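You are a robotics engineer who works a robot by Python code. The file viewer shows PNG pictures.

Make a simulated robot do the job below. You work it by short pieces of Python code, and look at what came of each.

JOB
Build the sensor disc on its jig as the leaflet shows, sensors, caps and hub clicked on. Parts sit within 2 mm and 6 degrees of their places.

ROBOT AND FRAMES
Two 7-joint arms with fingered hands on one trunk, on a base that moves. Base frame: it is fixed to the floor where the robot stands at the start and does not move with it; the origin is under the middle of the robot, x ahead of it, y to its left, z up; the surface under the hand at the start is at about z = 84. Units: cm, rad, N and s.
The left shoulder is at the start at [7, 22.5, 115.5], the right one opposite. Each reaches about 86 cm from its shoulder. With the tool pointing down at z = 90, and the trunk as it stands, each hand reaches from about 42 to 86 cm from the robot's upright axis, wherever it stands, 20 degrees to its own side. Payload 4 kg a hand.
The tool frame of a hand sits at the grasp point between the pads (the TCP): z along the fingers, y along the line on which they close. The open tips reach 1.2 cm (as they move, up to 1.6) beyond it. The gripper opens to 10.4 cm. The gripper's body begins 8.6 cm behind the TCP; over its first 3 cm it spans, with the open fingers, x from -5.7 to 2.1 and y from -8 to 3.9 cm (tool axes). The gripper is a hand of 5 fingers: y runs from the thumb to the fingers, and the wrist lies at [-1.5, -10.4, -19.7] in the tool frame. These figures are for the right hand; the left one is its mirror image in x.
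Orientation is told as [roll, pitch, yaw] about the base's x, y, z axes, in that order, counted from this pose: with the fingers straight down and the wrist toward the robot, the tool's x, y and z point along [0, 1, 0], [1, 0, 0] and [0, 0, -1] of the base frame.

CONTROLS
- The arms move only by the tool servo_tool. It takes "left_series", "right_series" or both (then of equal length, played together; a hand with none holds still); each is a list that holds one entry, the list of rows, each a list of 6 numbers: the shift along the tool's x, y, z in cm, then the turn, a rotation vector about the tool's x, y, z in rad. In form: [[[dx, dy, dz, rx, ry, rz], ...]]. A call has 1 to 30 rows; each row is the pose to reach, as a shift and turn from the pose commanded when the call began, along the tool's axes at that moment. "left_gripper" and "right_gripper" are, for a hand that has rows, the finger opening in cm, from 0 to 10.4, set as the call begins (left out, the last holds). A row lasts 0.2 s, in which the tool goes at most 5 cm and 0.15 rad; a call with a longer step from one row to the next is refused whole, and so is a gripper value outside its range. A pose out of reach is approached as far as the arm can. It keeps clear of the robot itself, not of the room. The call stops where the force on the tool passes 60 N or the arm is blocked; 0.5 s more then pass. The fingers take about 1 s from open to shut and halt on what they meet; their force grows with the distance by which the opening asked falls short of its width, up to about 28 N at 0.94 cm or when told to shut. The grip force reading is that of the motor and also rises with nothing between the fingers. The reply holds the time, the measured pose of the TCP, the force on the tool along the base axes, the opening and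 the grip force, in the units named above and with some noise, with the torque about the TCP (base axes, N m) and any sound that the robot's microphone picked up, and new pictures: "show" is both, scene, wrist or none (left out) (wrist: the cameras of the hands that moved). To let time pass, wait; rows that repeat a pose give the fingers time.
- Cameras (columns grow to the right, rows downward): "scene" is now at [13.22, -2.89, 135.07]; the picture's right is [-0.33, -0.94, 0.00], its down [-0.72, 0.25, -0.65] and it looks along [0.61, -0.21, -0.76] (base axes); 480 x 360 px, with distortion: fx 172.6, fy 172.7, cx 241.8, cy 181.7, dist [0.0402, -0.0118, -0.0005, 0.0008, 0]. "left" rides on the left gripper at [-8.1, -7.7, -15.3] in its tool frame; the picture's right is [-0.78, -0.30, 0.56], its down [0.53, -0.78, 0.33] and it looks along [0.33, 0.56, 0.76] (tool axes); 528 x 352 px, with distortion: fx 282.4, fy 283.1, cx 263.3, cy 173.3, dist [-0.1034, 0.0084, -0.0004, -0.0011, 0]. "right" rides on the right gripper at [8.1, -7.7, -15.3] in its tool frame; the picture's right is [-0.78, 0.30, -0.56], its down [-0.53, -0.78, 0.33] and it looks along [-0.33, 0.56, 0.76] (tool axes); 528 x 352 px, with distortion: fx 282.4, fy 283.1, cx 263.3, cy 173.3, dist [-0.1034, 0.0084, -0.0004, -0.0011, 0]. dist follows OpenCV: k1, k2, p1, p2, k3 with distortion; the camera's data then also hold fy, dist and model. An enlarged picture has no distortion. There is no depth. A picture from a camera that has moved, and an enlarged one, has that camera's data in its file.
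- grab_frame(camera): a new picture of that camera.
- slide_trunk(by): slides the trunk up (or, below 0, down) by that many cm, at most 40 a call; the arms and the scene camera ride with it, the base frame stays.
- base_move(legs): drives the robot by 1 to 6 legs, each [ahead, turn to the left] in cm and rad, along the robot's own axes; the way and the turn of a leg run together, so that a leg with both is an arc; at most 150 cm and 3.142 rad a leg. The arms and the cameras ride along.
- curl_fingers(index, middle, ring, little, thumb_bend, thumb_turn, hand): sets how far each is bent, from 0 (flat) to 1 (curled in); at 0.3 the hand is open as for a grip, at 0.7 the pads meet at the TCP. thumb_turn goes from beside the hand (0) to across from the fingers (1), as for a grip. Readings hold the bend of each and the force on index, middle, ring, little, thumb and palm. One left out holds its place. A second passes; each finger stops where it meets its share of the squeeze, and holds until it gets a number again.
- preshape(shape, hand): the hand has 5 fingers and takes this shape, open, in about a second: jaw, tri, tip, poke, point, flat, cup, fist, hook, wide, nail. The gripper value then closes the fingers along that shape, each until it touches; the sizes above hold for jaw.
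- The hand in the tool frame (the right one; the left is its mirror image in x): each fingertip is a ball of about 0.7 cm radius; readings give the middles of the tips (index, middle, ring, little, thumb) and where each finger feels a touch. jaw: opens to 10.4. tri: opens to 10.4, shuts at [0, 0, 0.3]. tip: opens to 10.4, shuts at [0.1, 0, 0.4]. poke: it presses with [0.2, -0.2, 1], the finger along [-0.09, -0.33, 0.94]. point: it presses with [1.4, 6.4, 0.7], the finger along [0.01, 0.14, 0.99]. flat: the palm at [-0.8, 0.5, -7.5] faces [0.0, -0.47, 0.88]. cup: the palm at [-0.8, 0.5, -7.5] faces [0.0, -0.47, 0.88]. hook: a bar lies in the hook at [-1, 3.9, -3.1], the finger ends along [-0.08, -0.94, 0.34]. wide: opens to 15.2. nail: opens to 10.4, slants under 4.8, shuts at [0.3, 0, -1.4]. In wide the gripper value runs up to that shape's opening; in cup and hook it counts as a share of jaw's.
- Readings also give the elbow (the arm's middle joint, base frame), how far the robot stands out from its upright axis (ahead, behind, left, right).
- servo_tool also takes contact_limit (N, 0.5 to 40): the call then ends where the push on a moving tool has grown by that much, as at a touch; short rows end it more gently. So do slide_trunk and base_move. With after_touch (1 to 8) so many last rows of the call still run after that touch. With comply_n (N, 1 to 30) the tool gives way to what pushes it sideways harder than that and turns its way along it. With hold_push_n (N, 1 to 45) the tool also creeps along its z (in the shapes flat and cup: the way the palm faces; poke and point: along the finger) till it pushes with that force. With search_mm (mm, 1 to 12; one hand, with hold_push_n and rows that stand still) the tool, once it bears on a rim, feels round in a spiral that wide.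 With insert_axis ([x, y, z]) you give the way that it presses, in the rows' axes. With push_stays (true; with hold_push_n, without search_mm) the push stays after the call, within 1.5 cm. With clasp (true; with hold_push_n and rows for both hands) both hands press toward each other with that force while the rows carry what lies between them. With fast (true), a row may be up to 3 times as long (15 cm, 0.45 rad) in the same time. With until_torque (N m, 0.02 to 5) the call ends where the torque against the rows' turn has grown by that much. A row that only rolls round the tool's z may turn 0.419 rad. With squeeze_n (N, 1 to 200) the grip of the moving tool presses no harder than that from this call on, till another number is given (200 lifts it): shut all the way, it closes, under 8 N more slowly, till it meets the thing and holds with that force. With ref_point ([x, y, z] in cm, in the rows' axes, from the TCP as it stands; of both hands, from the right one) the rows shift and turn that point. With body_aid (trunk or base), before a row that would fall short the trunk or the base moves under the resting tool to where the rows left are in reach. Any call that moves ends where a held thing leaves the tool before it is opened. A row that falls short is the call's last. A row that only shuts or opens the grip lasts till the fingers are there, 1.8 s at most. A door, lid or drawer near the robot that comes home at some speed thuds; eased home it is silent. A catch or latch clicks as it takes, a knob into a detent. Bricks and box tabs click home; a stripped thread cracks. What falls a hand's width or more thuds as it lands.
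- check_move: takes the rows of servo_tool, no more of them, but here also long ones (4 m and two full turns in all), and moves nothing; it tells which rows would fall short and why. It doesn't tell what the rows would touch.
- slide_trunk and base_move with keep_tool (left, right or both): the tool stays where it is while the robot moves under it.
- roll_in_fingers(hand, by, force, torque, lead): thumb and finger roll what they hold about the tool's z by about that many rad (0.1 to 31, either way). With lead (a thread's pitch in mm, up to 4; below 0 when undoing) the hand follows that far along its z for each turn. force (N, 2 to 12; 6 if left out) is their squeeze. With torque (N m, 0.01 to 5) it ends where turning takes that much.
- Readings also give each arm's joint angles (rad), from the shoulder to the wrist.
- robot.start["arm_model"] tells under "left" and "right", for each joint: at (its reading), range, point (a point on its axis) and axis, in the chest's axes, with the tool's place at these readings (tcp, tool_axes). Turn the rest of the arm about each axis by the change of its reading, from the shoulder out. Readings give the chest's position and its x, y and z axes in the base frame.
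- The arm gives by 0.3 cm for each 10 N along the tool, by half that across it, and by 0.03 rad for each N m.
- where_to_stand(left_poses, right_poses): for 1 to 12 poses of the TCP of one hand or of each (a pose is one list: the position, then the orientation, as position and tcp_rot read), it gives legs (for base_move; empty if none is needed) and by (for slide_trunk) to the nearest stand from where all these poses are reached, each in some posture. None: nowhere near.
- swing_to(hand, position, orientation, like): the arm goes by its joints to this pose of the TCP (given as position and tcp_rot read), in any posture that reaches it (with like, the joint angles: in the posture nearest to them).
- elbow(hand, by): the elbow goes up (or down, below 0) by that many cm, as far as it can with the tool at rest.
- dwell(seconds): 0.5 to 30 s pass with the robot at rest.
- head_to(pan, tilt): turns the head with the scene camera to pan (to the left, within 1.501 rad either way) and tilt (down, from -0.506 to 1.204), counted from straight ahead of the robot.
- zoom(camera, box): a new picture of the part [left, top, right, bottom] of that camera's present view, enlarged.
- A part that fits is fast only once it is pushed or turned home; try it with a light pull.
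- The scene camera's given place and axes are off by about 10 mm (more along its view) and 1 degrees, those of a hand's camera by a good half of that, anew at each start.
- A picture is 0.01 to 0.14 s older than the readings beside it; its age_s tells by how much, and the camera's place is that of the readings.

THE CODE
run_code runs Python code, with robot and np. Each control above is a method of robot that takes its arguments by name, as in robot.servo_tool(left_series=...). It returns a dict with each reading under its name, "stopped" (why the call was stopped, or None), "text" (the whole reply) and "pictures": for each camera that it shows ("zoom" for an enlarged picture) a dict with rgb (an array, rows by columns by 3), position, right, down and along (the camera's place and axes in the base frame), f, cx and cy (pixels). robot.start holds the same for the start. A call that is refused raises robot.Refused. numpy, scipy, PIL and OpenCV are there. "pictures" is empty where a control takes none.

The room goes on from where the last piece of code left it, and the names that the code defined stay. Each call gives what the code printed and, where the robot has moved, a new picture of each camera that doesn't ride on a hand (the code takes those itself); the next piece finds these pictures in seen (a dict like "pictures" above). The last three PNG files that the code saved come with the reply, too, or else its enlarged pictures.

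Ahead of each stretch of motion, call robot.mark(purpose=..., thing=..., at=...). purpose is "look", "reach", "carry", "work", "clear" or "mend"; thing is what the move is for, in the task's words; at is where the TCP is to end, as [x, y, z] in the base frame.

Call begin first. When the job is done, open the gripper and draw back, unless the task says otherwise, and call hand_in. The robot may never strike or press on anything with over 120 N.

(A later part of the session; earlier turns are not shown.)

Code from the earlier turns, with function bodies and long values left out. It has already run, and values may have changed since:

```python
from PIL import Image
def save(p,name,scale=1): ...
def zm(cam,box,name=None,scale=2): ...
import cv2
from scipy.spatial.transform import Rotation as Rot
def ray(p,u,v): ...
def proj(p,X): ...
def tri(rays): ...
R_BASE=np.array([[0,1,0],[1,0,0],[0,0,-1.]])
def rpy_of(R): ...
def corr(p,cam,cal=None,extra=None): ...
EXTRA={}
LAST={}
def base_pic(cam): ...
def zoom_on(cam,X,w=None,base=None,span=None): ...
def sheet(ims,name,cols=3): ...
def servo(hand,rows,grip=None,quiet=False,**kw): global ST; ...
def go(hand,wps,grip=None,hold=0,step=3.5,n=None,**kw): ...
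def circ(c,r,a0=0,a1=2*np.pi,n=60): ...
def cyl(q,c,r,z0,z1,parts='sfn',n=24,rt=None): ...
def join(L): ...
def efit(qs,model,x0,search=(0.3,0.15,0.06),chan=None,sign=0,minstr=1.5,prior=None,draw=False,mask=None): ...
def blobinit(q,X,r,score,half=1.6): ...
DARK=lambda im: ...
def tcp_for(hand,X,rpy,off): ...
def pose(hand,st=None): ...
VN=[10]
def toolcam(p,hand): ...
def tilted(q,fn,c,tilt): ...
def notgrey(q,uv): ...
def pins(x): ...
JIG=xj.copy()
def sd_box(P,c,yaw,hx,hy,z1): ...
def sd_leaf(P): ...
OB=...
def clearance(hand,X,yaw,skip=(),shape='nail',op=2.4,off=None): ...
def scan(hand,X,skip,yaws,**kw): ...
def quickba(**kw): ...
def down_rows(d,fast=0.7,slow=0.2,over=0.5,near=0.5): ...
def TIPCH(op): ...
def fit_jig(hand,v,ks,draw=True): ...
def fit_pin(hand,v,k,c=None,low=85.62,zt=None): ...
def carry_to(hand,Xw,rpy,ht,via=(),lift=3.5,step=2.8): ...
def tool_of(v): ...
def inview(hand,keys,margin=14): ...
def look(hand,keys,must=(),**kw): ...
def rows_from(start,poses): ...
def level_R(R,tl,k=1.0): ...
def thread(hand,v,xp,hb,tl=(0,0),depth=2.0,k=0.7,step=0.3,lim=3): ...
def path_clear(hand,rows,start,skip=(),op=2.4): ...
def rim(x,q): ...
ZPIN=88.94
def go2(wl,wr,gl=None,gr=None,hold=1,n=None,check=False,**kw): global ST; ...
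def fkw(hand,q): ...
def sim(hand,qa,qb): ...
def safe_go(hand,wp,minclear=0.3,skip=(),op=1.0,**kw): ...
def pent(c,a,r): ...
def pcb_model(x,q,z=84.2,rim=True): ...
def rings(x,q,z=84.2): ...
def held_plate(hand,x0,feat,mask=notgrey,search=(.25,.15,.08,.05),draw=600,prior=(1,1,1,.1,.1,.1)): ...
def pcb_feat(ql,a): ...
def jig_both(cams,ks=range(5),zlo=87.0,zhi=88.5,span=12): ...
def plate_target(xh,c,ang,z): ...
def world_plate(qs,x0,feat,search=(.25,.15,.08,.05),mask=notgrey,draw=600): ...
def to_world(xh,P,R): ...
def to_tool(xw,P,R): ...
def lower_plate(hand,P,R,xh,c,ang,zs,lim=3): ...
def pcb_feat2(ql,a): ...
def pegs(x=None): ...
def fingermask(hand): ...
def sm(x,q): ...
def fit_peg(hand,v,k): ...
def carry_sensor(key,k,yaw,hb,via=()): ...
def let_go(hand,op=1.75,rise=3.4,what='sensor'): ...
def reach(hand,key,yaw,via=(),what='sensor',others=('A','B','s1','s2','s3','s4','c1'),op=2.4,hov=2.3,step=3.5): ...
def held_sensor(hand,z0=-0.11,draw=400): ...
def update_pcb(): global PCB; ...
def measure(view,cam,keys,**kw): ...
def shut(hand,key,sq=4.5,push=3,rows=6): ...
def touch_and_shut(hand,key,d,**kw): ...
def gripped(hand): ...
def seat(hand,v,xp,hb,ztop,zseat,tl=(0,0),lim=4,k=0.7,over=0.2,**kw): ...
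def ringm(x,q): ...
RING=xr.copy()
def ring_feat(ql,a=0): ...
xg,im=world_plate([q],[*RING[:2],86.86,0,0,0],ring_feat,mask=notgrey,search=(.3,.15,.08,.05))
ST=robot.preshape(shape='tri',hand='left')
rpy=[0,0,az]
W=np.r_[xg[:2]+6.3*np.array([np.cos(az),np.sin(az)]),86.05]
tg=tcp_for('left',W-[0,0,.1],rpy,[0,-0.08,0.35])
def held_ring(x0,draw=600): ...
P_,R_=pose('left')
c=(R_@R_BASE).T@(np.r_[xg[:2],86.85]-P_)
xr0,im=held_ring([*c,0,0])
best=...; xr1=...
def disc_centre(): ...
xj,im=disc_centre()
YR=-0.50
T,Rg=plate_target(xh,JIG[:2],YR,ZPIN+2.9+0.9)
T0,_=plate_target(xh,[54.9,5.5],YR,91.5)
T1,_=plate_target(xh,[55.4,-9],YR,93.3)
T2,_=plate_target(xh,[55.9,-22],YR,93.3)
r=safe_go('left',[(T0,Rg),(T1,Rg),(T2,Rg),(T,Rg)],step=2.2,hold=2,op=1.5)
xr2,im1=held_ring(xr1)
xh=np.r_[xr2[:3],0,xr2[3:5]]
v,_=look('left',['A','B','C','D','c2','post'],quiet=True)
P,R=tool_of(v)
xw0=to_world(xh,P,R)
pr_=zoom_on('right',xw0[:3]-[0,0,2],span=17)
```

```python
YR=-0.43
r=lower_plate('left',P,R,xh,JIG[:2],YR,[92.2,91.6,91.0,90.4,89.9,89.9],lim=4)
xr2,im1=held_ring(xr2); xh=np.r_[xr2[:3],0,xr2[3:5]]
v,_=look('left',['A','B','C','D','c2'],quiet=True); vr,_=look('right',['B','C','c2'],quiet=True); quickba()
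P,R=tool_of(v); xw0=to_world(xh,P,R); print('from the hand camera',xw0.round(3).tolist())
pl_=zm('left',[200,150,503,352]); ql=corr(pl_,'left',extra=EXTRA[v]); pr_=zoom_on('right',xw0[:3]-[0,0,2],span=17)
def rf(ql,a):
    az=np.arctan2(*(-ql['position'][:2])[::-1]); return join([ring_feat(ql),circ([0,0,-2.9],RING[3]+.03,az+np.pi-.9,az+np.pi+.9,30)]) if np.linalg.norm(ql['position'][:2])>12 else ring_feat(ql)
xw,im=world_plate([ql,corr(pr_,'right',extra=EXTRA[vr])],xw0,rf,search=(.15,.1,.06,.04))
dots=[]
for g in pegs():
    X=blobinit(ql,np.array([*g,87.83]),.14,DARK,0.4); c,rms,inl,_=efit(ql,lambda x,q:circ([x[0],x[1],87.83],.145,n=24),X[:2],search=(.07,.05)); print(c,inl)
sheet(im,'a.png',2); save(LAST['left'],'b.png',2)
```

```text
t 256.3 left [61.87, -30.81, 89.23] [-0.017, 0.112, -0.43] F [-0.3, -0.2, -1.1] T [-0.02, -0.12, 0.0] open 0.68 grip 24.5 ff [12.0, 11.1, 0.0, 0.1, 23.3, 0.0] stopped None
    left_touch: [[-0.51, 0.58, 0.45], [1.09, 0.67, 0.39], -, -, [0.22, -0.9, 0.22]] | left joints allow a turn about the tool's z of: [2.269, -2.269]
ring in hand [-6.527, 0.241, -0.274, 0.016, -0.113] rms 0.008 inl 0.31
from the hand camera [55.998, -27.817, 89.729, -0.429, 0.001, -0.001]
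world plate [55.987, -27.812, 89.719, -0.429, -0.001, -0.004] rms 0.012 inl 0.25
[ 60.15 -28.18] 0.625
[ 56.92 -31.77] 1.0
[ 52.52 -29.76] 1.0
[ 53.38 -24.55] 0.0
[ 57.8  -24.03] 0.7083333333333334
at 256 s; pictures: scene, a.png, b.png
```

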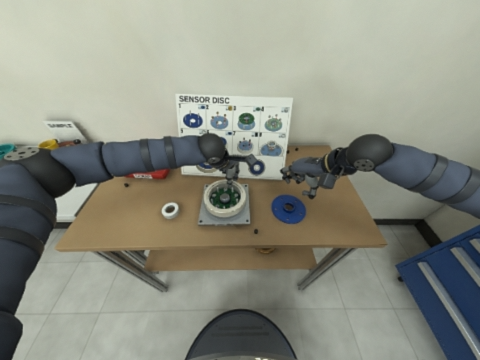

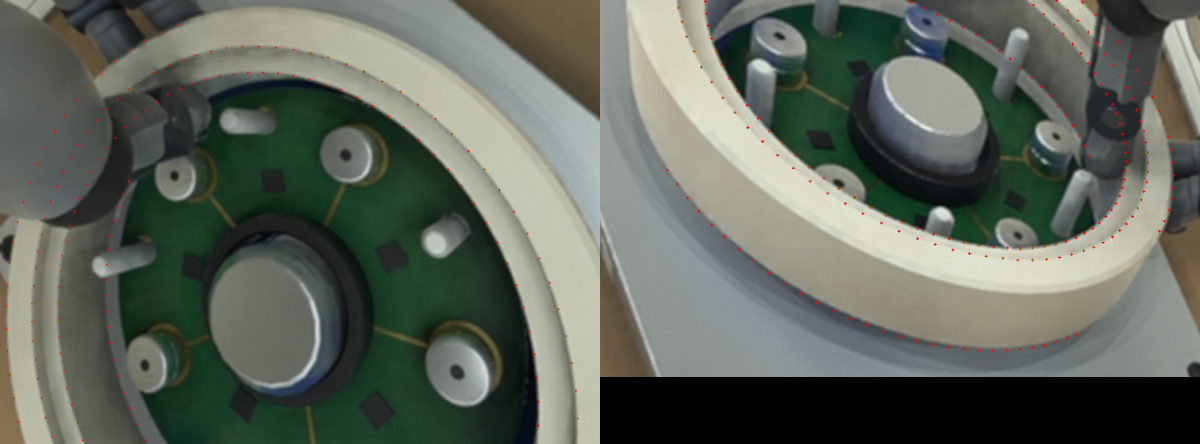

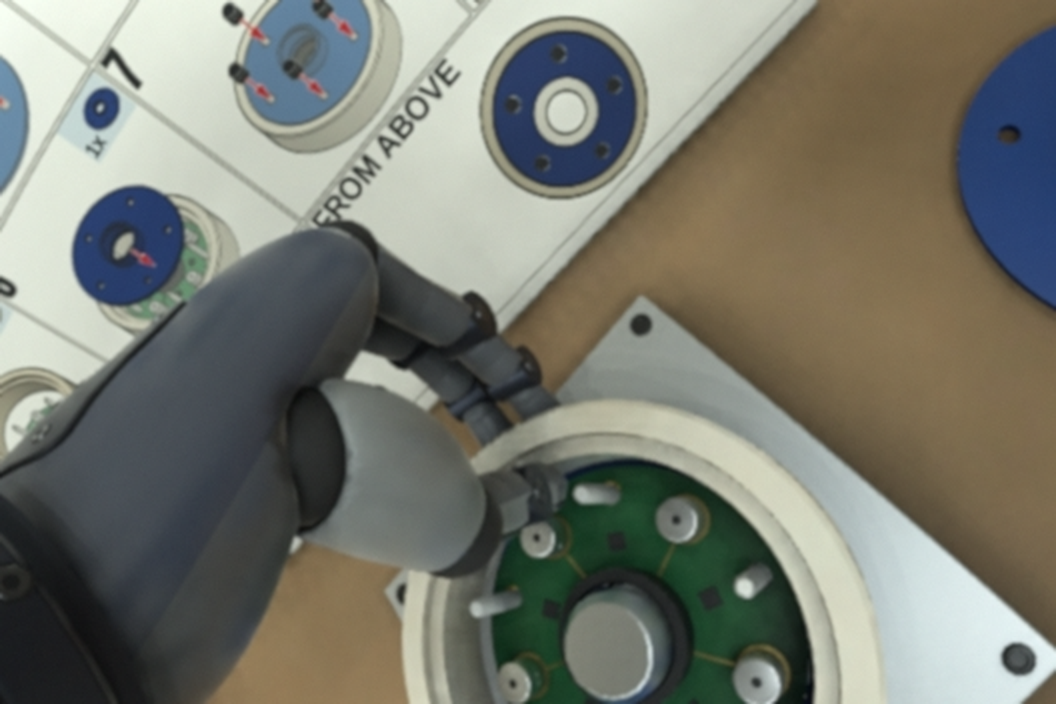

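```python
C0=np.array([56.05,-27.71])
r=lower_plate('left',P,R,xh,C0,YR,[89.55,89.35,89.15,88.95,88.75,88.6,88.45,88.3,88.15,88.0],lim=3)
x0=xr2.copy(); xr3,im1=held_ring(x0); xh=np.r_[xr3[:3],0,xr3[3:5]]
v,_=look('left',['A','B','C','D','c2'],quiet=True); vr,_=look('right',['B','C','c2'],quiet=True); quickba()
P,R=tool_of(v); xw0=to_world(xh,P,R); print('from the hand camera',xw0.round(3).tolist())
pr_=zoom_on('right',xw0[:3]-[0,0,1.5],span=15); save(pr_,'b.png',2); sheet(im1,'a.png',1)
base_pic('scene'); save(zoom_on('scene',[*C0,87]),'c.png',2)
```

```text
t 259.4 left [61.81, -30.7, 87.63] [-0.017, 0.112, -0.43] F [-0.6, -0.5, -1.0] T [-0.05, -0.11, -0.01] open 0.6 grip 23.6 ff [11.1, 9.3, 0.0, 0.1, 20.3, 0.0] stopped stopped in row 11 (left hand): the force on the tool changed by as much as was asked; the commanded pose now lies on the row's line, as far along as the tool got
    left_touch: [[-0.73, 0.7, 0.29], [1.18, 0.7, 1.02], -, -, [0.19, -0.75, 0.27]] | left joints allow a turn about the tool's z of: [2.094, -2.269] | stopped in row 11 (left hand): the force on the tool changed by as much as was asked; the commanded pose now lies on the row's line, as far along as the tool got
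ring in hand [-6.426, 0.275, 0.018, 0.003, -0.068] rms 0.008 inl 0.26
from the hand camera [56.177, -27.7, 88.517, -0.429, 0.007, 0.044]
at 259 s; pictures: scene, b.png, a.png, c.png
```

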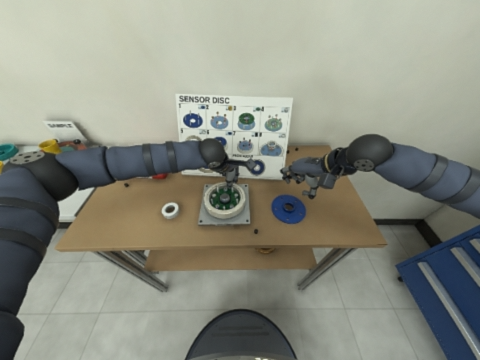

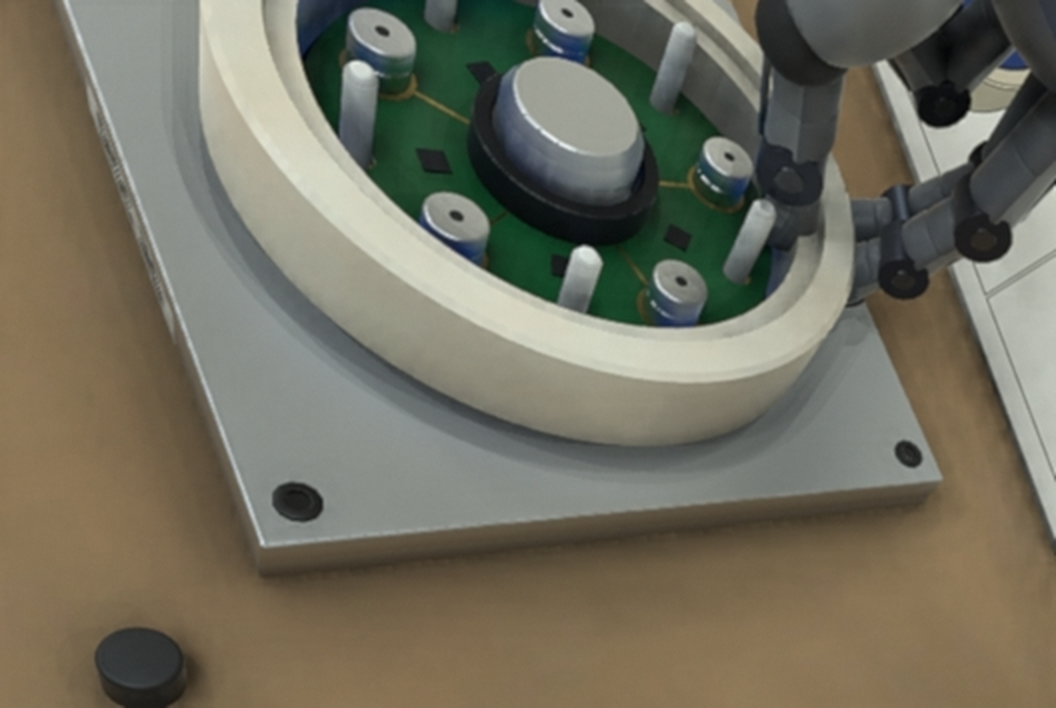

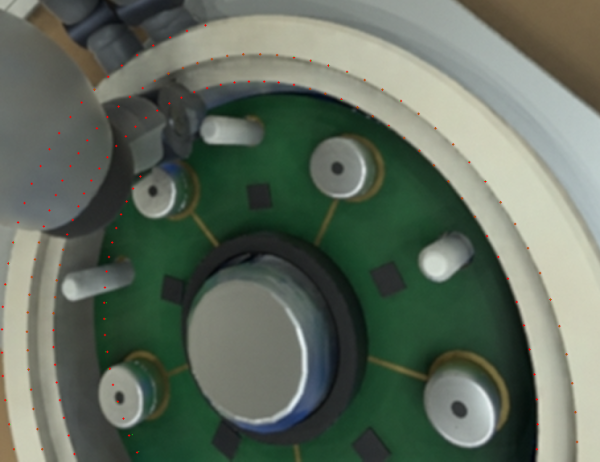

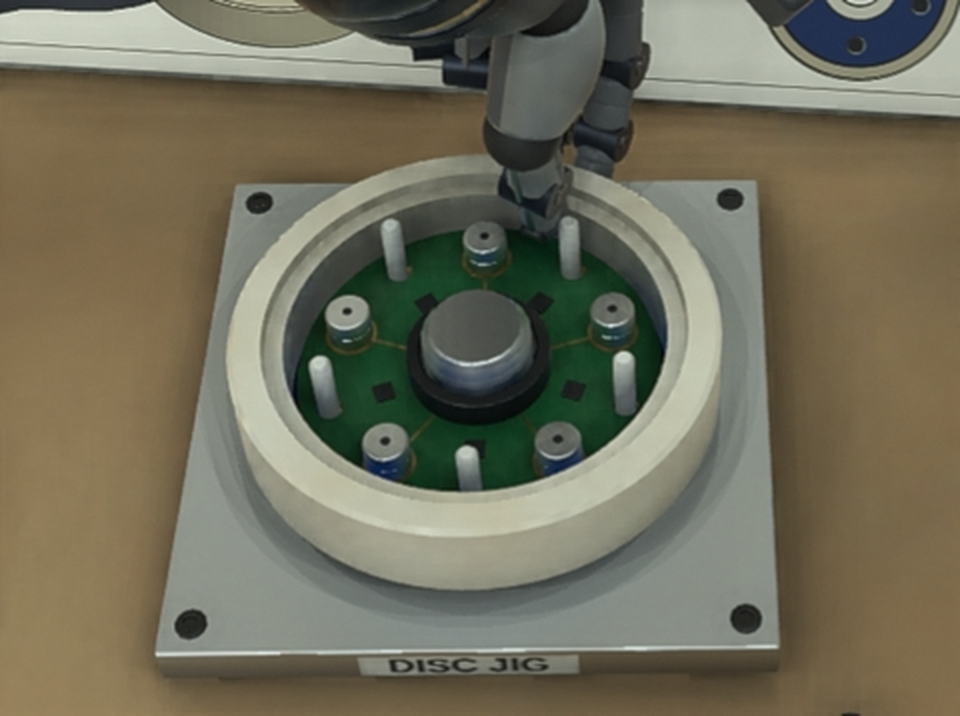

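```python
T,Rg=plate_target(xh,C0,YR,88.27); rv=Rot.from_matrix(R.T@Rg).as_rotvec()
poses=[(P+(T-P)*f,R@Rot.from_rotvec(rv*f).as_matrix()) for f in (.25,.5,.75,1,1)]
print(np.array(rows_from((P,R),poses))[-1])
r=servo('left',rows_from((P,R),poses),contact_limit=6)
xr3,im1=held_ring(xr3); xh=np.r_[xr3[:3],0,xr3[3:5]]
v,_=look('left',['A','B','C','D','c2'],quiet=True); quickba()
P,R=tool_of(v); xw0=to_world(xh,P,R); print('from the hand camera',xw0.round(3).tolist())
base_pic('right'); save(zoom_on('right',xw0[:3]-[0,0,1.5],span=15),'b.png',2)
```

```text
[-0.06 -0.09 -0.02 -0.04  0.01  0.  ]
t 260.5 left [61.66, -30.68, 87.89] [-0.005, 0.07, -0.425] F [0.5, -1.0, -1.0] T [-0.06, -0.07, 0.04] open 0.6 grip 23.9 ff [10.6, 10.1, 0.0, 0.1, 20.0, 0.0] stopped None
    left_touch: [[-0.63, 0.71, 0.34], [0.62, 0.8, 1.06], -, -, [0.2, -0.7, 0.04]] | left joints allow a turn about the tool's z of: [2.269, -2.443]
ring in hand [-6.999, 0.057, 1.523, -0.194, -0.019] rms 0.013 inl 0.13
from the hand camera [55.472, -27.745, 89.939, -0.422, -0.156, 0.126]
at 261 s; pictures: scene, b.png
```

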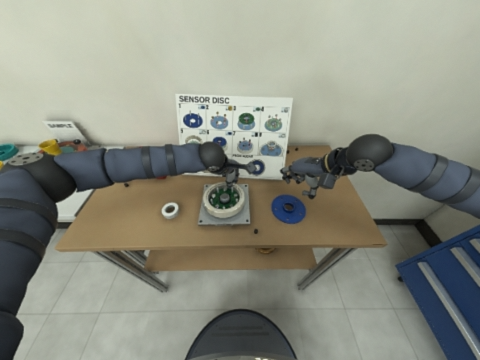

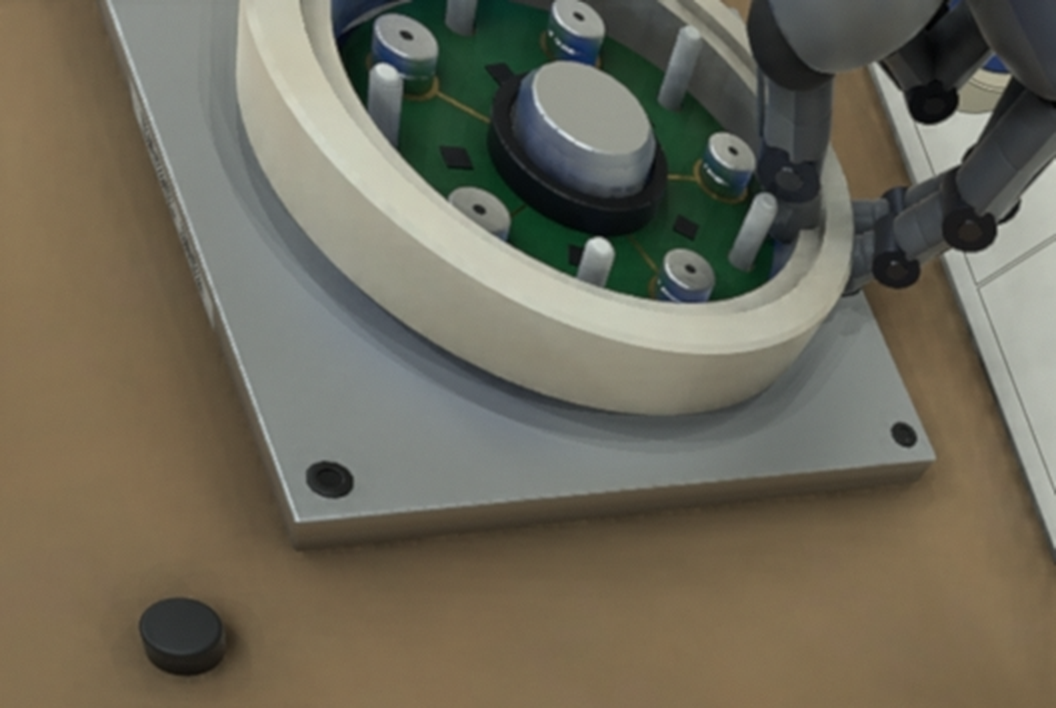

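```python
for c in ['scene','right','left']: base_pic(c)
C0=np.array([56.05,-27.7,87.5])
qs=[corr(zoom_on('scene',C0,span=17),'scene'),corr(zoom_on('right',C0,span=15),'right'),corr(zoom_on('left',C0,span=15),'left')]
print(RING)
sheet([q['rgb'] for q in qs],'a.png',cols=2)
for q in qs: print(q['rgb'].shape,q['position'])
x,im=world_plate(qs[:2],[56.05,-27.7,88.3,0,0,0],ring_feat)
print(type(im))
if isinstance(im,list): sheet(im,'b.png',cols=2)
else: Image.fromarray(im).save('b.png')
print(ST['text'])
```

```text
[54.72  6.7  86.84  7.03  6.14 86.53  5.54 84.35 83.91]
(358, 480, 3) [ 19.58 -28.91 136.39]
(354, 528, 3) [ 41.62 -47.66 109.25]
(354, 528, 3) [ 52.63 -35.   103.43]
world plate [56.0, -27.595, 88.334, -0.0, 0.011, -0.057] rms 0.015 inl 0.10
<class 'list'>
time: 260.5
left_position: [61.66, -30.68, 87.89]
left_tcp_rot: [-0.005, 0.07, -0.425]
left_force: [0.5, -1.0, -1.0]
left_wrist_torque: [-0.06, -0.07, 0.04]
left_opening: 0.6
left_grasp_force: 23.9
left_shape: tri
left_bend: [0.7, 0.68, 1.0, 1.0, 0.67, 1.0]
left_finger forces: [10.6, 10.1, 0.0, 0.1, 20.0, 0.0]
left_fingertips: [[-0.67, 0.76, 0.32], [0.88, 0.96, 0.41], [2.58, -0.4, -6.63], [3.76, -0.47, -7.1], [0.1, -0.86, 0.14]]
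left_touch: [[-0.63, 0.71, 0.34], [0.62, 0.8, 1.06], -, -, [0.2, -0.7, 0.04]]
left_joint angles: [1.442, 0.461, -1.662, 1.7, 0.932, -1.126, 1.086]
left_elbow: [45.93, 4.15, 112.35]
right_position: [51.47, -49.9, 94.62]
right_tcp_rot: [0.009, -0.002, 0.599]
right_force: [-0.1, 0.1, 0.2]
right_wrist_torque: [0.0, -0.01, -0.02]
right_opening: 4.48
right_grasp_force: 0.0
right_shape: nail
right_bend: [0.61, 0.93, 0.95, 0.96, 0.4, 1.0]
right_finger forces: [0.1, 0.1, 0.0, 0.0, 0.0, 0.0]
right_fingertips: [[0.14, 2.96, -1.45], [-0.85, -0.4, -4.72], [-2.54, -0.75, -5.45], [-3.6, -0.83, -6.16], [0.07, -3.13, -1.38]]
right_joint angles: [1.244, 1.082, -1.262, 2.117, 1.253, -1.045, 0.346]
right_elbow: [22.92, -79.97, 111.71]
left joints allow a turn about the tool's z of: [2.269, -2.443]
trunk travel left (down, up): [-66.1, 27.9]
robot x, y, heading: [5.42, -27.16, -0.11]
stands out: [62.3, 27.0, 41.8, 58.0]
chest position: [5.09, -27.01, 116.62]
chest axes: [[0.994, -0.1091, -0.0001], [0.1091, 0.994, 0.0001], [0.0001, -0.0002, 1.0]]
head pan, tilt: [-0.002, 0.852]
at 261 s; pictures: a.png, b.png
```

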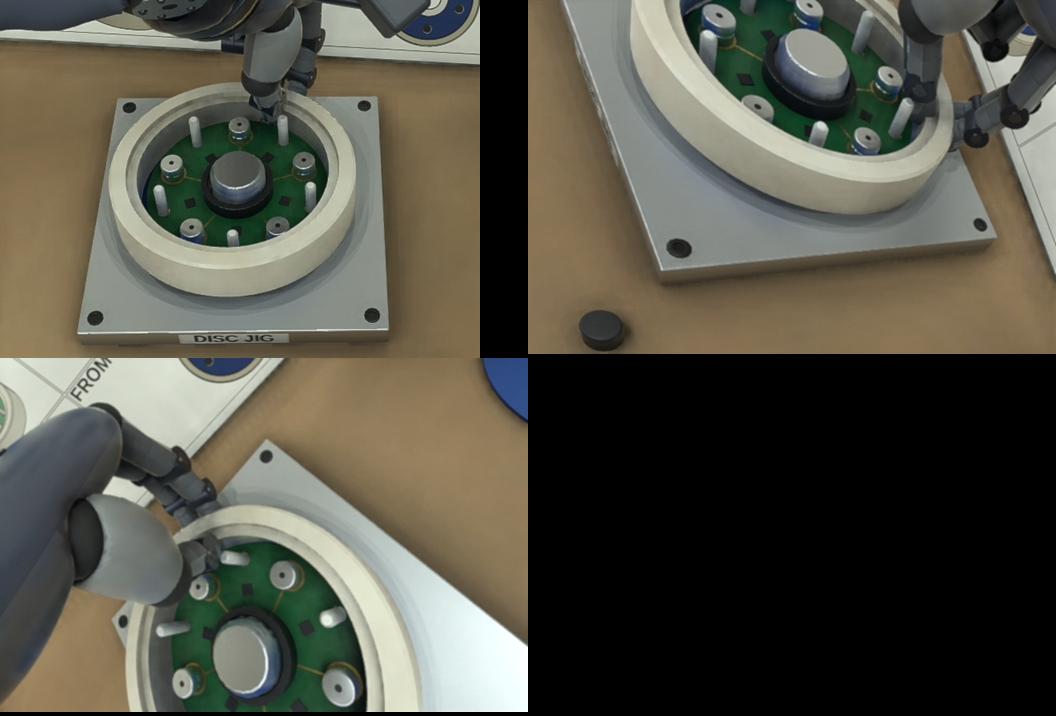

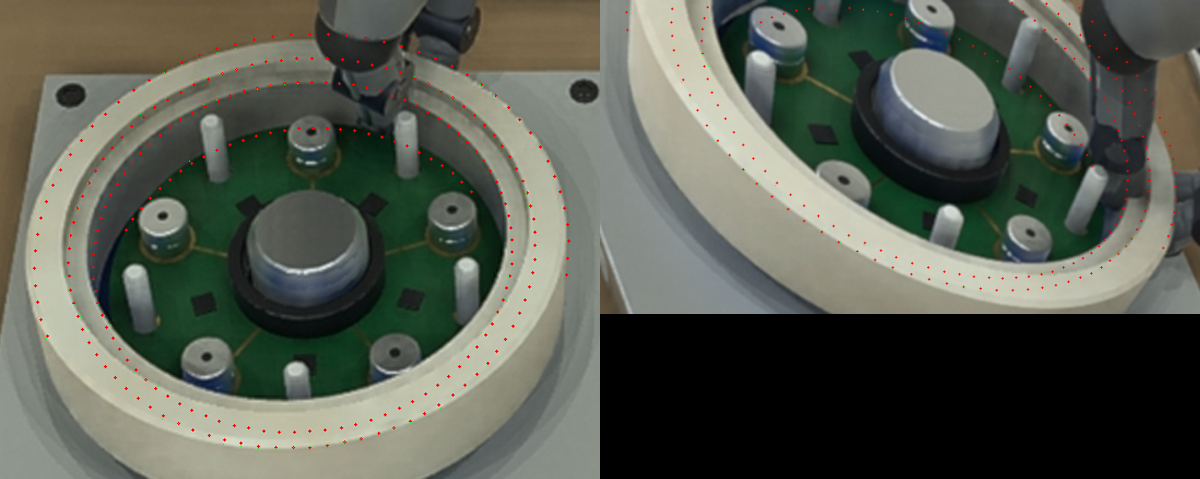

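```python
save(qs[0],'a.png',2.2); save(qs[1],'b.png',2.2); save(qs[2],'c.png',2.2)
```

```text
at 261 s; pictures: a.png, b.png, c.png
```

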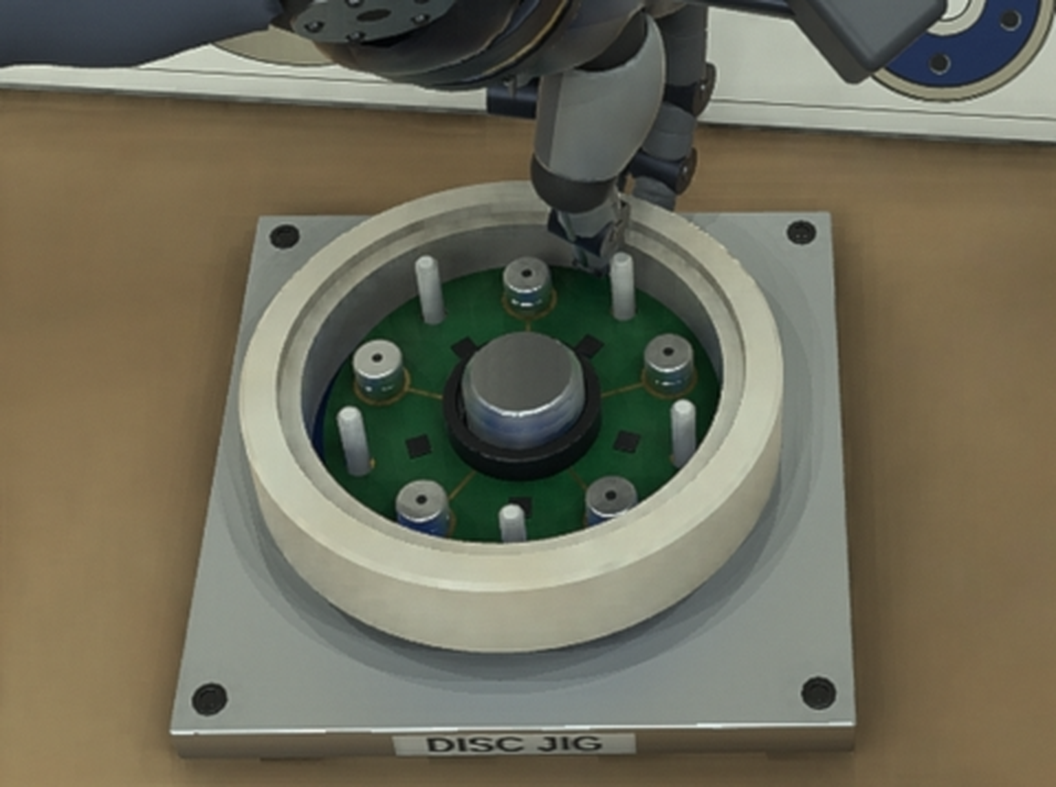

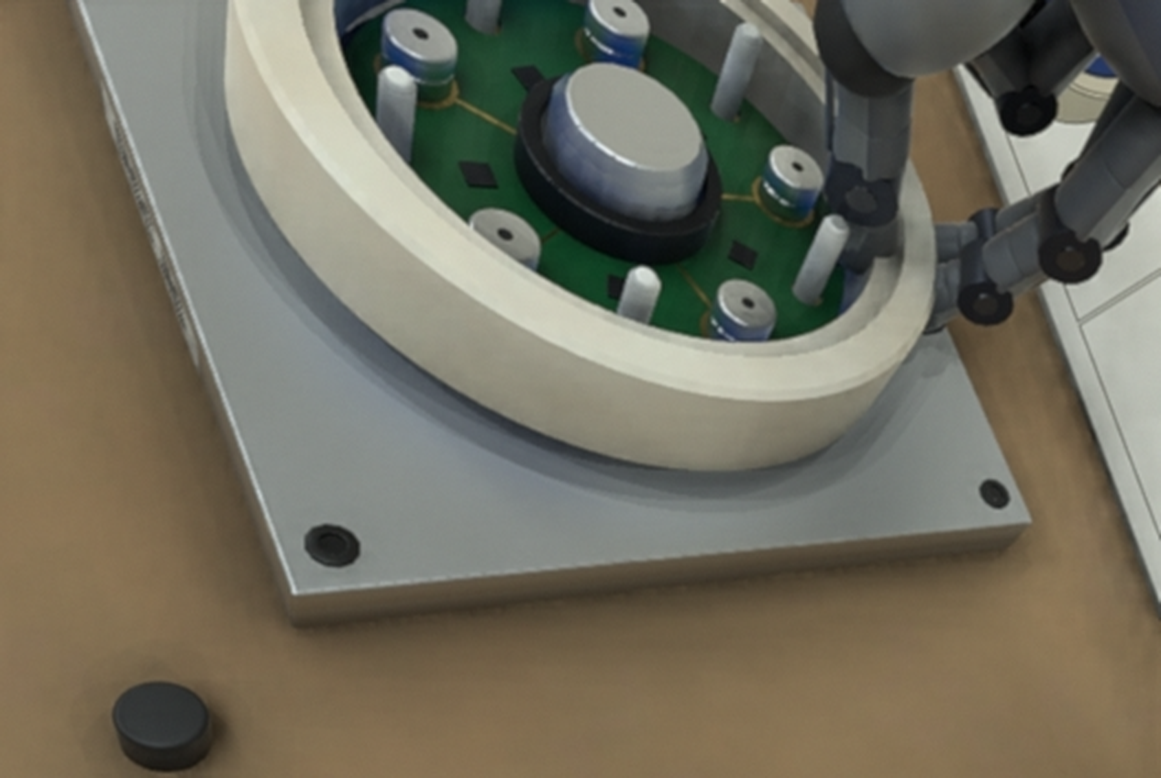

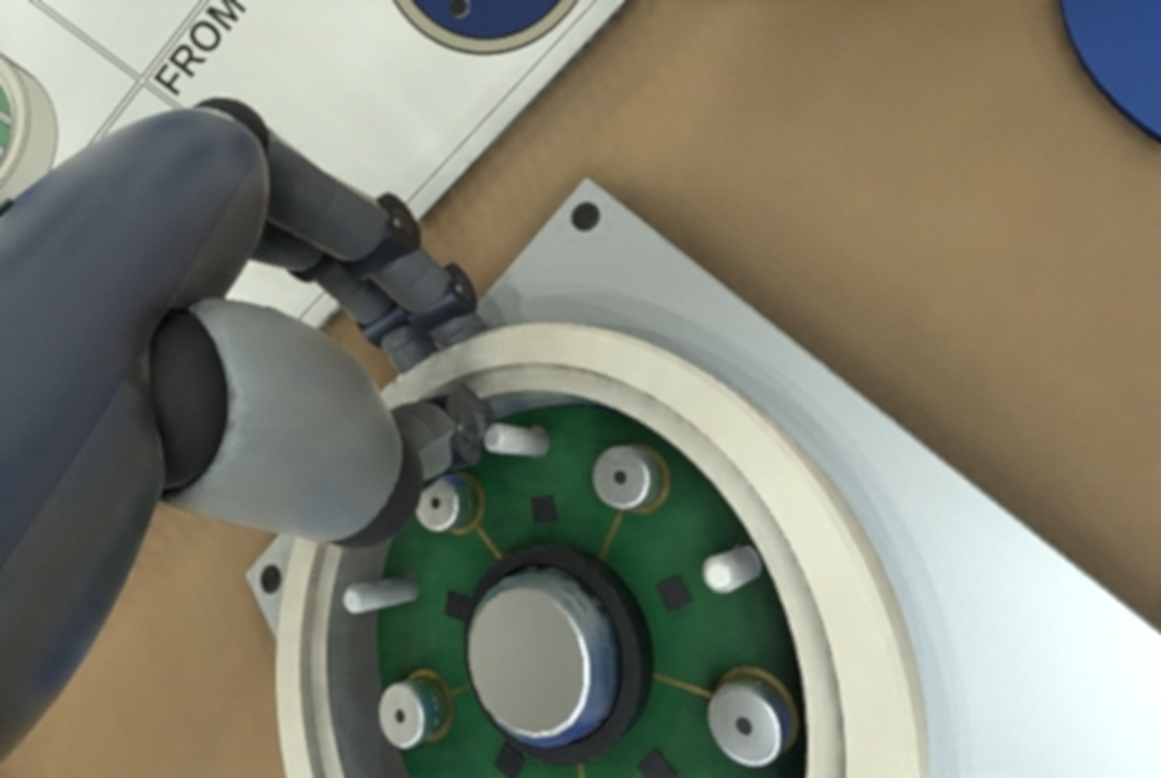

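```python
def ring_feat2(ql,a=0):
    az=np.arctan2(*(-ql['position'][:2])[::-1])
    L=[cyl(ql,[0,0],7.03,-2.91,-0.02,parts='sfn',n=40),circ([0,0,0],6.14,az+np.pi-1.2,az+np.pi+1.2,30),circ([0,0,0],6.14,az-1.3,az+1.3,30),circ([0,0,-.31],5.54,az-1.3,az+1.3,30)]
    return join(L)
def beige(q,uv):
    im=cv2.GaussianBlur(q['rgb'],(5,5),0).astype(int); r,g,b=im[...,0],im[...,1],im[...,2]
    m=((r>120)&(np.abs(r-g)<14)&(r-b>10)&(r-b<45)).astype(np.uint8); m=cv2.dilate(m,np.ones((9,9),np.uint8)); H,W=m.shape
    ok=(uv[:,0]>3)&(uv[:,0]<W-3)&(uv[:,1]>3)&(uv[:,1]<H-3)
    return ok&(m[np.clip(uv[:,1].astype(int),0,H-1),np.clip(uv[:,0].astype(int),0,W-1)]>0)
def model(x,q): return tilted(q,lambda ql:ring_feat2(ql),np.array(x[:3]),x[3:5])
res=[]
for z in (88.3,88.6,88.9):
  for ty in (0,0.04,0.08):
    for dx in (0,0.3):
      x,rms,inl,im=efit(qs,model,[56.05+dx,-27.65,z,0,ty],search=(.35,.2,.1,.06),prior=[1,1,1,.2,.2],draw=520,mask=beige)
      res.append((inl,rms,x,im))
res.sort(key=lambda t:-t[0])
for t in res[:6]: print(round(t[0],2),round(t[1],3),t[2].round(3))
sheet(res[0][3],'a.png',cols=2)
```

```text
0.35 0.015 [ 56.26 -27.49  88.83   0.01   0.09]
0.35 0.015 [ 56.26 -27.49  88.83   0.01   0.09]
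0.35 0.015 [ 56.26 -27.49  88.83   0.01   0.09]
0.35 0.015 [ 56.26 -27.49  88.83   0.01   0.09]
0.35 0.015 [ 56.26 -27.49  88.83   0.01   0.09]
0.35 0.015 [ 56.26 -27.49  88.83   0.01   0.09]
at 261 s; pictures: a.png
```

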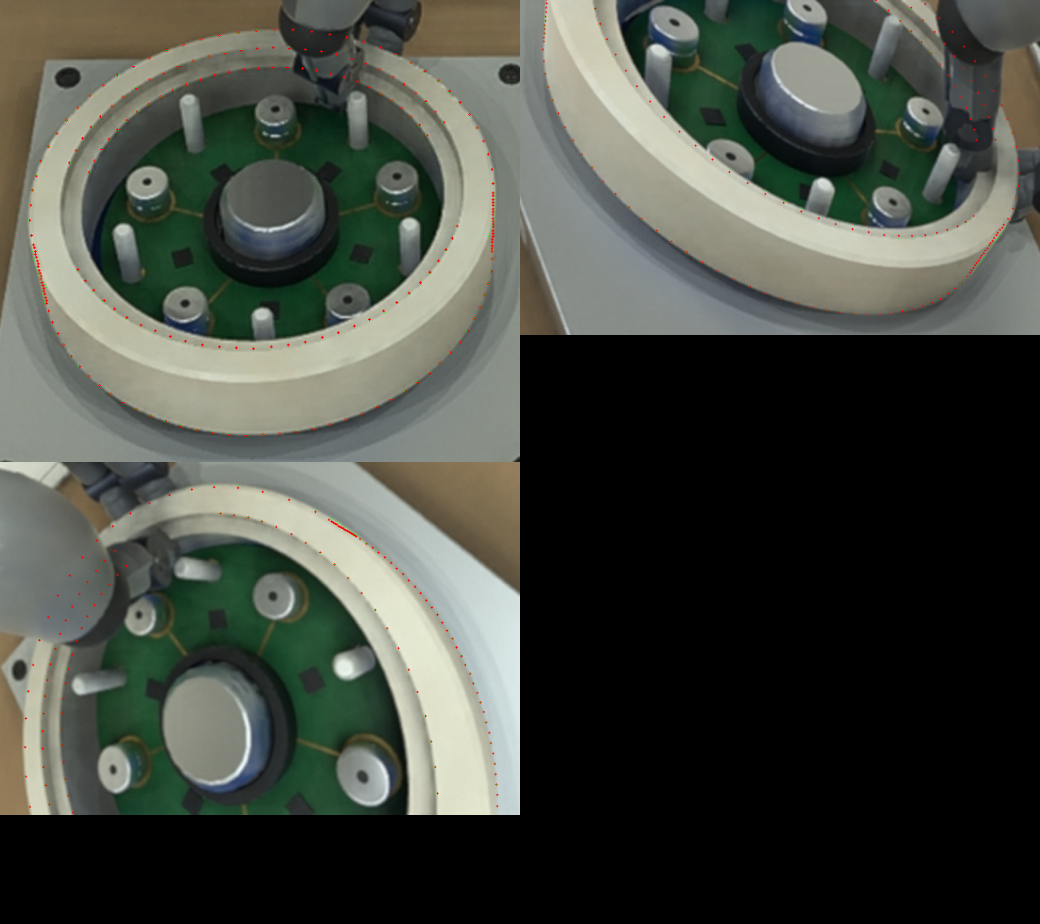

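```python
xr=res[0][2].copy()
def mpost(x,q): return cyl(q,x[:2],x[3],87.4,x[2],parts='sf',n=30,rt=x[3]-0.0)
for q in qs:
    x,rms,inl,im=efit([q],lambda x,q:cyl(q,x[:2],1.6,87.5,88.62,parts='sf',n=30),[56.03,-27.69],search=(.25,.12,.06),draw=300)
    x2,rms2,inl2,im2=efit([q],lambda x,q:model(np.r_[x[:2],xr[2:]],q),xr[:2],search=(.2,.1,.06),draw=300,mask=beige)
    print(q['cam'],x.round(3),round(inl,2),'ring',x2.round(3),round(inl2,2),'diff',(x2-x).round(3))
    Image.fromarray(im[0]).save({'scene':'a.png','right':'b.png','left':'c.png'}[q['cam']])
```

```text
scene [ 55.84 -27.69] 0.58 ring [ 56.26 -27.48] 0.53 diff [0.42 0.21]
right [ 55.92 -27.75] 0.5 ring [ 56.25 -27.5 ] 0.26 diff [0.33 0.25]
left [ 55.95 -27.77] 0.65 ring [ 56.32 -27.53] 0.26 diff [0.37 0.23]
at 261 s; pictures: a.png, b.png, c.png
```

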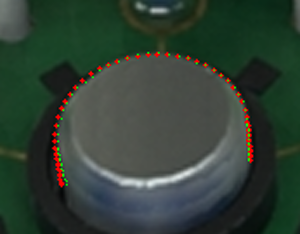

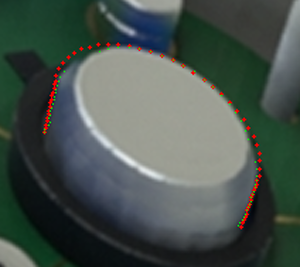

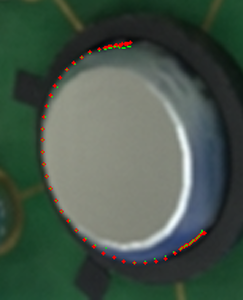

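```python
def m(x,q):
    ks={'scene':[0,1,2,4],'right':[0,1,4],'left':[0,2,3]}[q['cam']]
    return join([cyl(q,pins([*x,JIG[3]])[k],JIG[6],87.6,88.6,'s',n=20) for k in ks])
xj,rms,inl,im=efit(qs,m,JIG[:3],search=(.25,.15,.08,.05),prior=[.3,.3,.05],draw=500); print('pins',xj.round(3).tolist(),rms,inl)
sheet(im,'a.png',cols=2)
Rr=Rot.from_rotvec([xr[3],xr[4],0]).as_matrix(); print(xr, 'bottom centre',xr[:3]+Rr@[0,0,-2.91])
a=np.linspace(0,2*np.pi,72); B=xr[:3]+(np.stack([7.03*np.cos(a),7.03*np.sin(a),0*a-2.91],1))@Rr.T; k=B[:,2].argmin(); print('lowest',B[k],a[k],'highest',B[:,2].max())
B=xr[:3]+(np.stack([5.9*np.cos(a),5.9*np.sin(a),0*a-2.49],1))@Rr.T; k=B[:,2].argmin(); print('lowest of step',B[k],a[k],'highest',B[:,2].max())
```

```text
pins [55.972, -27.627, 0.53] 0.011840615286503145 0.78
[ 56.26 -27.49  88.83   0.01   0.09] bottom centre [ 56.01 -27.46  85.93]
lowest [ 62.99 -28.08  85.33] 6.194689739472832 highest 86.53811114697808
lowest of step [ 61.9  -27.98  85.85] 6.194689739472832 highest 86.85946551816653
at 261 s; pictures: a.png
```

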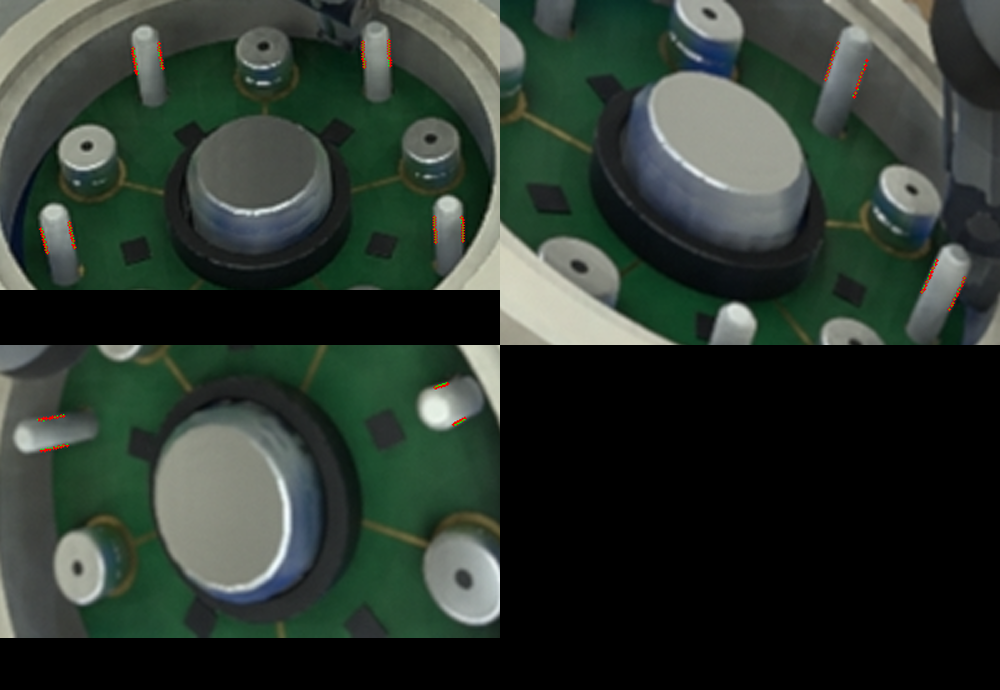

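```python
P,R=pose('left'); piv=np.array([62.99,-28.08,85.33]); rv=-np.array([xr[3],xr[4],0]); sh=np.array([-0.01,-0.165,0.0])
def rp(f,g,dz):
    D=Rot.from_rotvec(rv*f).as_matrix(); return piv+D@(P-piv)+sh*g+[0,0,dz],D@R
poses=[rp(.15,.6,.06),rp(.35,1,.08),rp(.55,1,.06),rp(.75,1,.04),rp(.9,1,.02),rp(1,1,0),rp(1,1,-.04)]
robot.mark(purpose='carry',thing='ring',at=list(poses[-1][0].round(1)))
r=servo('left',rows_from((P,R),poses),contact_limit=3)
def ringfit(x0,cams=('scene','right','left')):
    for c in cams: base_pic(c)
    qs=[corr(zoom_on(c,C0,span=17 if c=='scene' else 15),c) for c in cams]
    def model(x,q): return tilted(q,lambda ql:ring_feat2(ql),np.array(x[:3]),x[3:5])
    res=[]
    for z,ty in ((88.25,0),(88.5,.04),(88.8,.08)):
        res.append(efit(qs,model,[x0[0]+2.9*ty,x0[1],z,0,ty],search=(.35,.2,.1,.06),prior=[1,1,1,.2,.2],draw=520,mask=beige))
    res.sort(key=lambda t:-t[2]); x,rms,inl,im=res[0]; print('ring',x.round(3).tolist(),round(rms,3),round(inl,2)); sheet(im,'a.png',cols=2); return x,qs
xr,qs=ringfit([55.97,-27.63])
```

```text
t 262.4 left [61.58, -30.78, 87.73] [0.014, -0.011, -0.437] F [0.0, 0.5, -2.5] T [-0.01, -0.07, -0.01] open 0.6 grip 24.2 ff [10.9, 9.1, 0.1, 0.1, 19.5, 0.0] stopped stopped in row 7 (left hand): the force on the tool changed by as much as was asked; the commanded pose now lies on the row's line, as far along as the tool got
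    left_touch: [[-0.67, 0.68, 0.29], [0.7, 0.74, 0.98], -, -, [-0.04, -0.7, 0.03]] | left joints allow a turn about the tool's z of: [2.793, -2.443] | stopped in row 7 (left hand): the force on the tool changed by as much as was asked; the commanded pose now lies on the row's line, as far along as the tool got
ring [55.98, -27.774, 88.509, -0.016, 0.033] 0.015 0.36
at 263 s; pictures: scene, a.png
```

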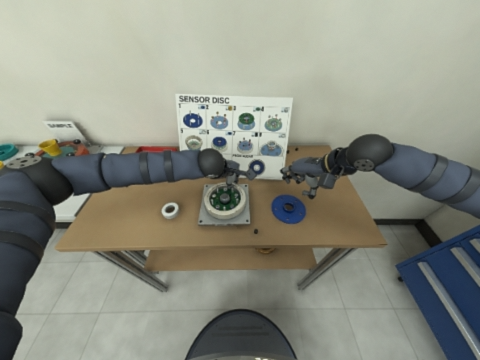

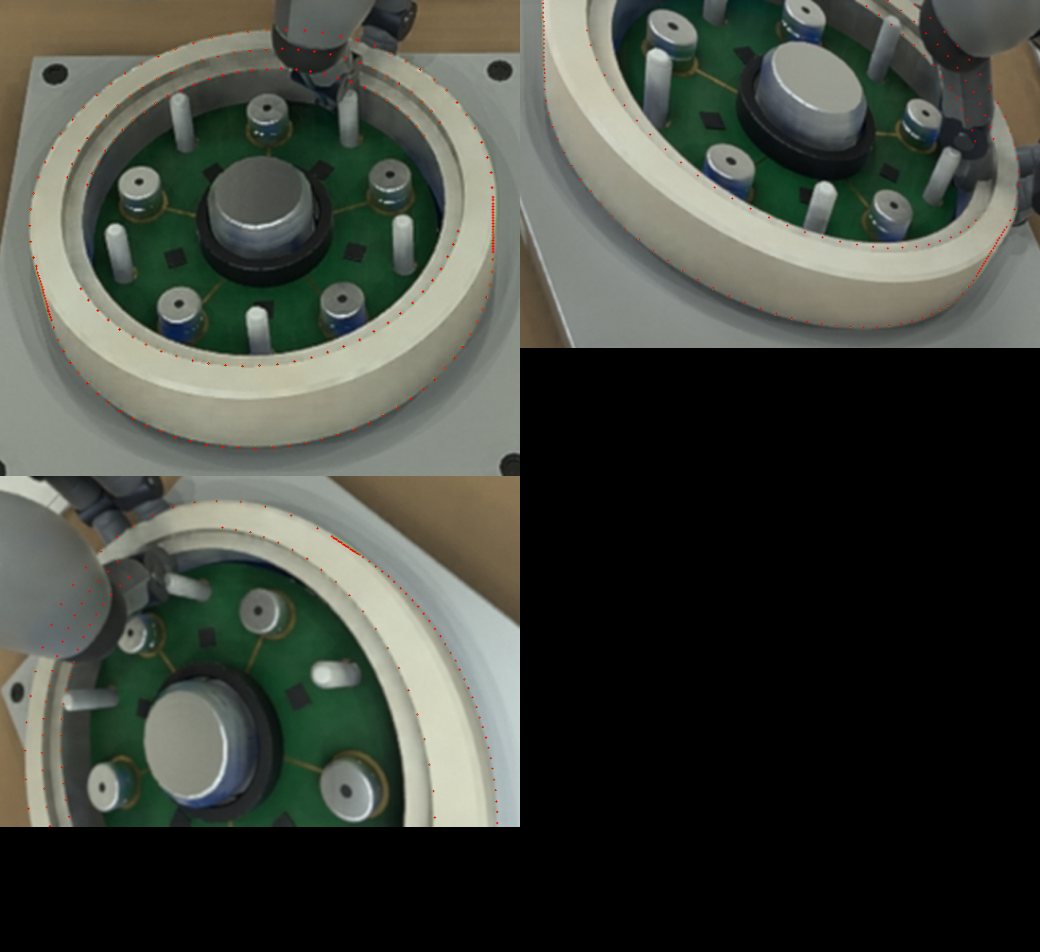

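```python
def pinfit(qs,ksd,z0=87.6,z1=88.6):
    def m(x,q): return join([cyl(q,pins([*x,JIG[3]])[k],JIG[6],z0,z1,'s',n=20) for k in ksd[q['cam']]])
    xj,rms,inl,im=efit(qs,m,JIG[:3],search=(.25,.15,.08,.05),prior=[.3,.3,.05],draw=500); print('pins',xj.round(3).tolist(),round(rms,3),round(inl,2)); return xj,im
xj,im=pinfit(qs,{'scene':[0,2,3,4],'right':[0,1,2,3,4],'left':[0,2,3]})
sheet(im,'b.png',cols=2)
def ringinfo(xr):
    Rr=Rot.from_rotvec([xr[3],xr[4],0]).as_matrix(); bc=xr[:3]+Rr@[0,0,-2.91]; print('bottom centre',bc.round(3))
    a=np.linspace(0,2*np.pi,72); B=xr[:3]+(np.stack([7.03*np.cos(a),7.03*np.sin(a),0*a-2.91],1))@Rr.T; k=B[:,2].argmin(); print('lowest',B[k],a[k],'highest',B[:,2].max()); return bc,B[k]
bc,lo=ringinfo(xr)
save(qs[1],'a.png',2.2)
print(pose('left')[0])
```

```text
pins [55.905, -27.732, 0.543] 0.012 0.71
bottom centre [ 55.88 -27.82  85.6 ]
lowest [ 62.23 -24.81  85.34] 0.44247783853377365 highest 85.86144430283366
[ 61.58 -30.73  87.84]
at 263 s; pictures: b.png, a.png
```

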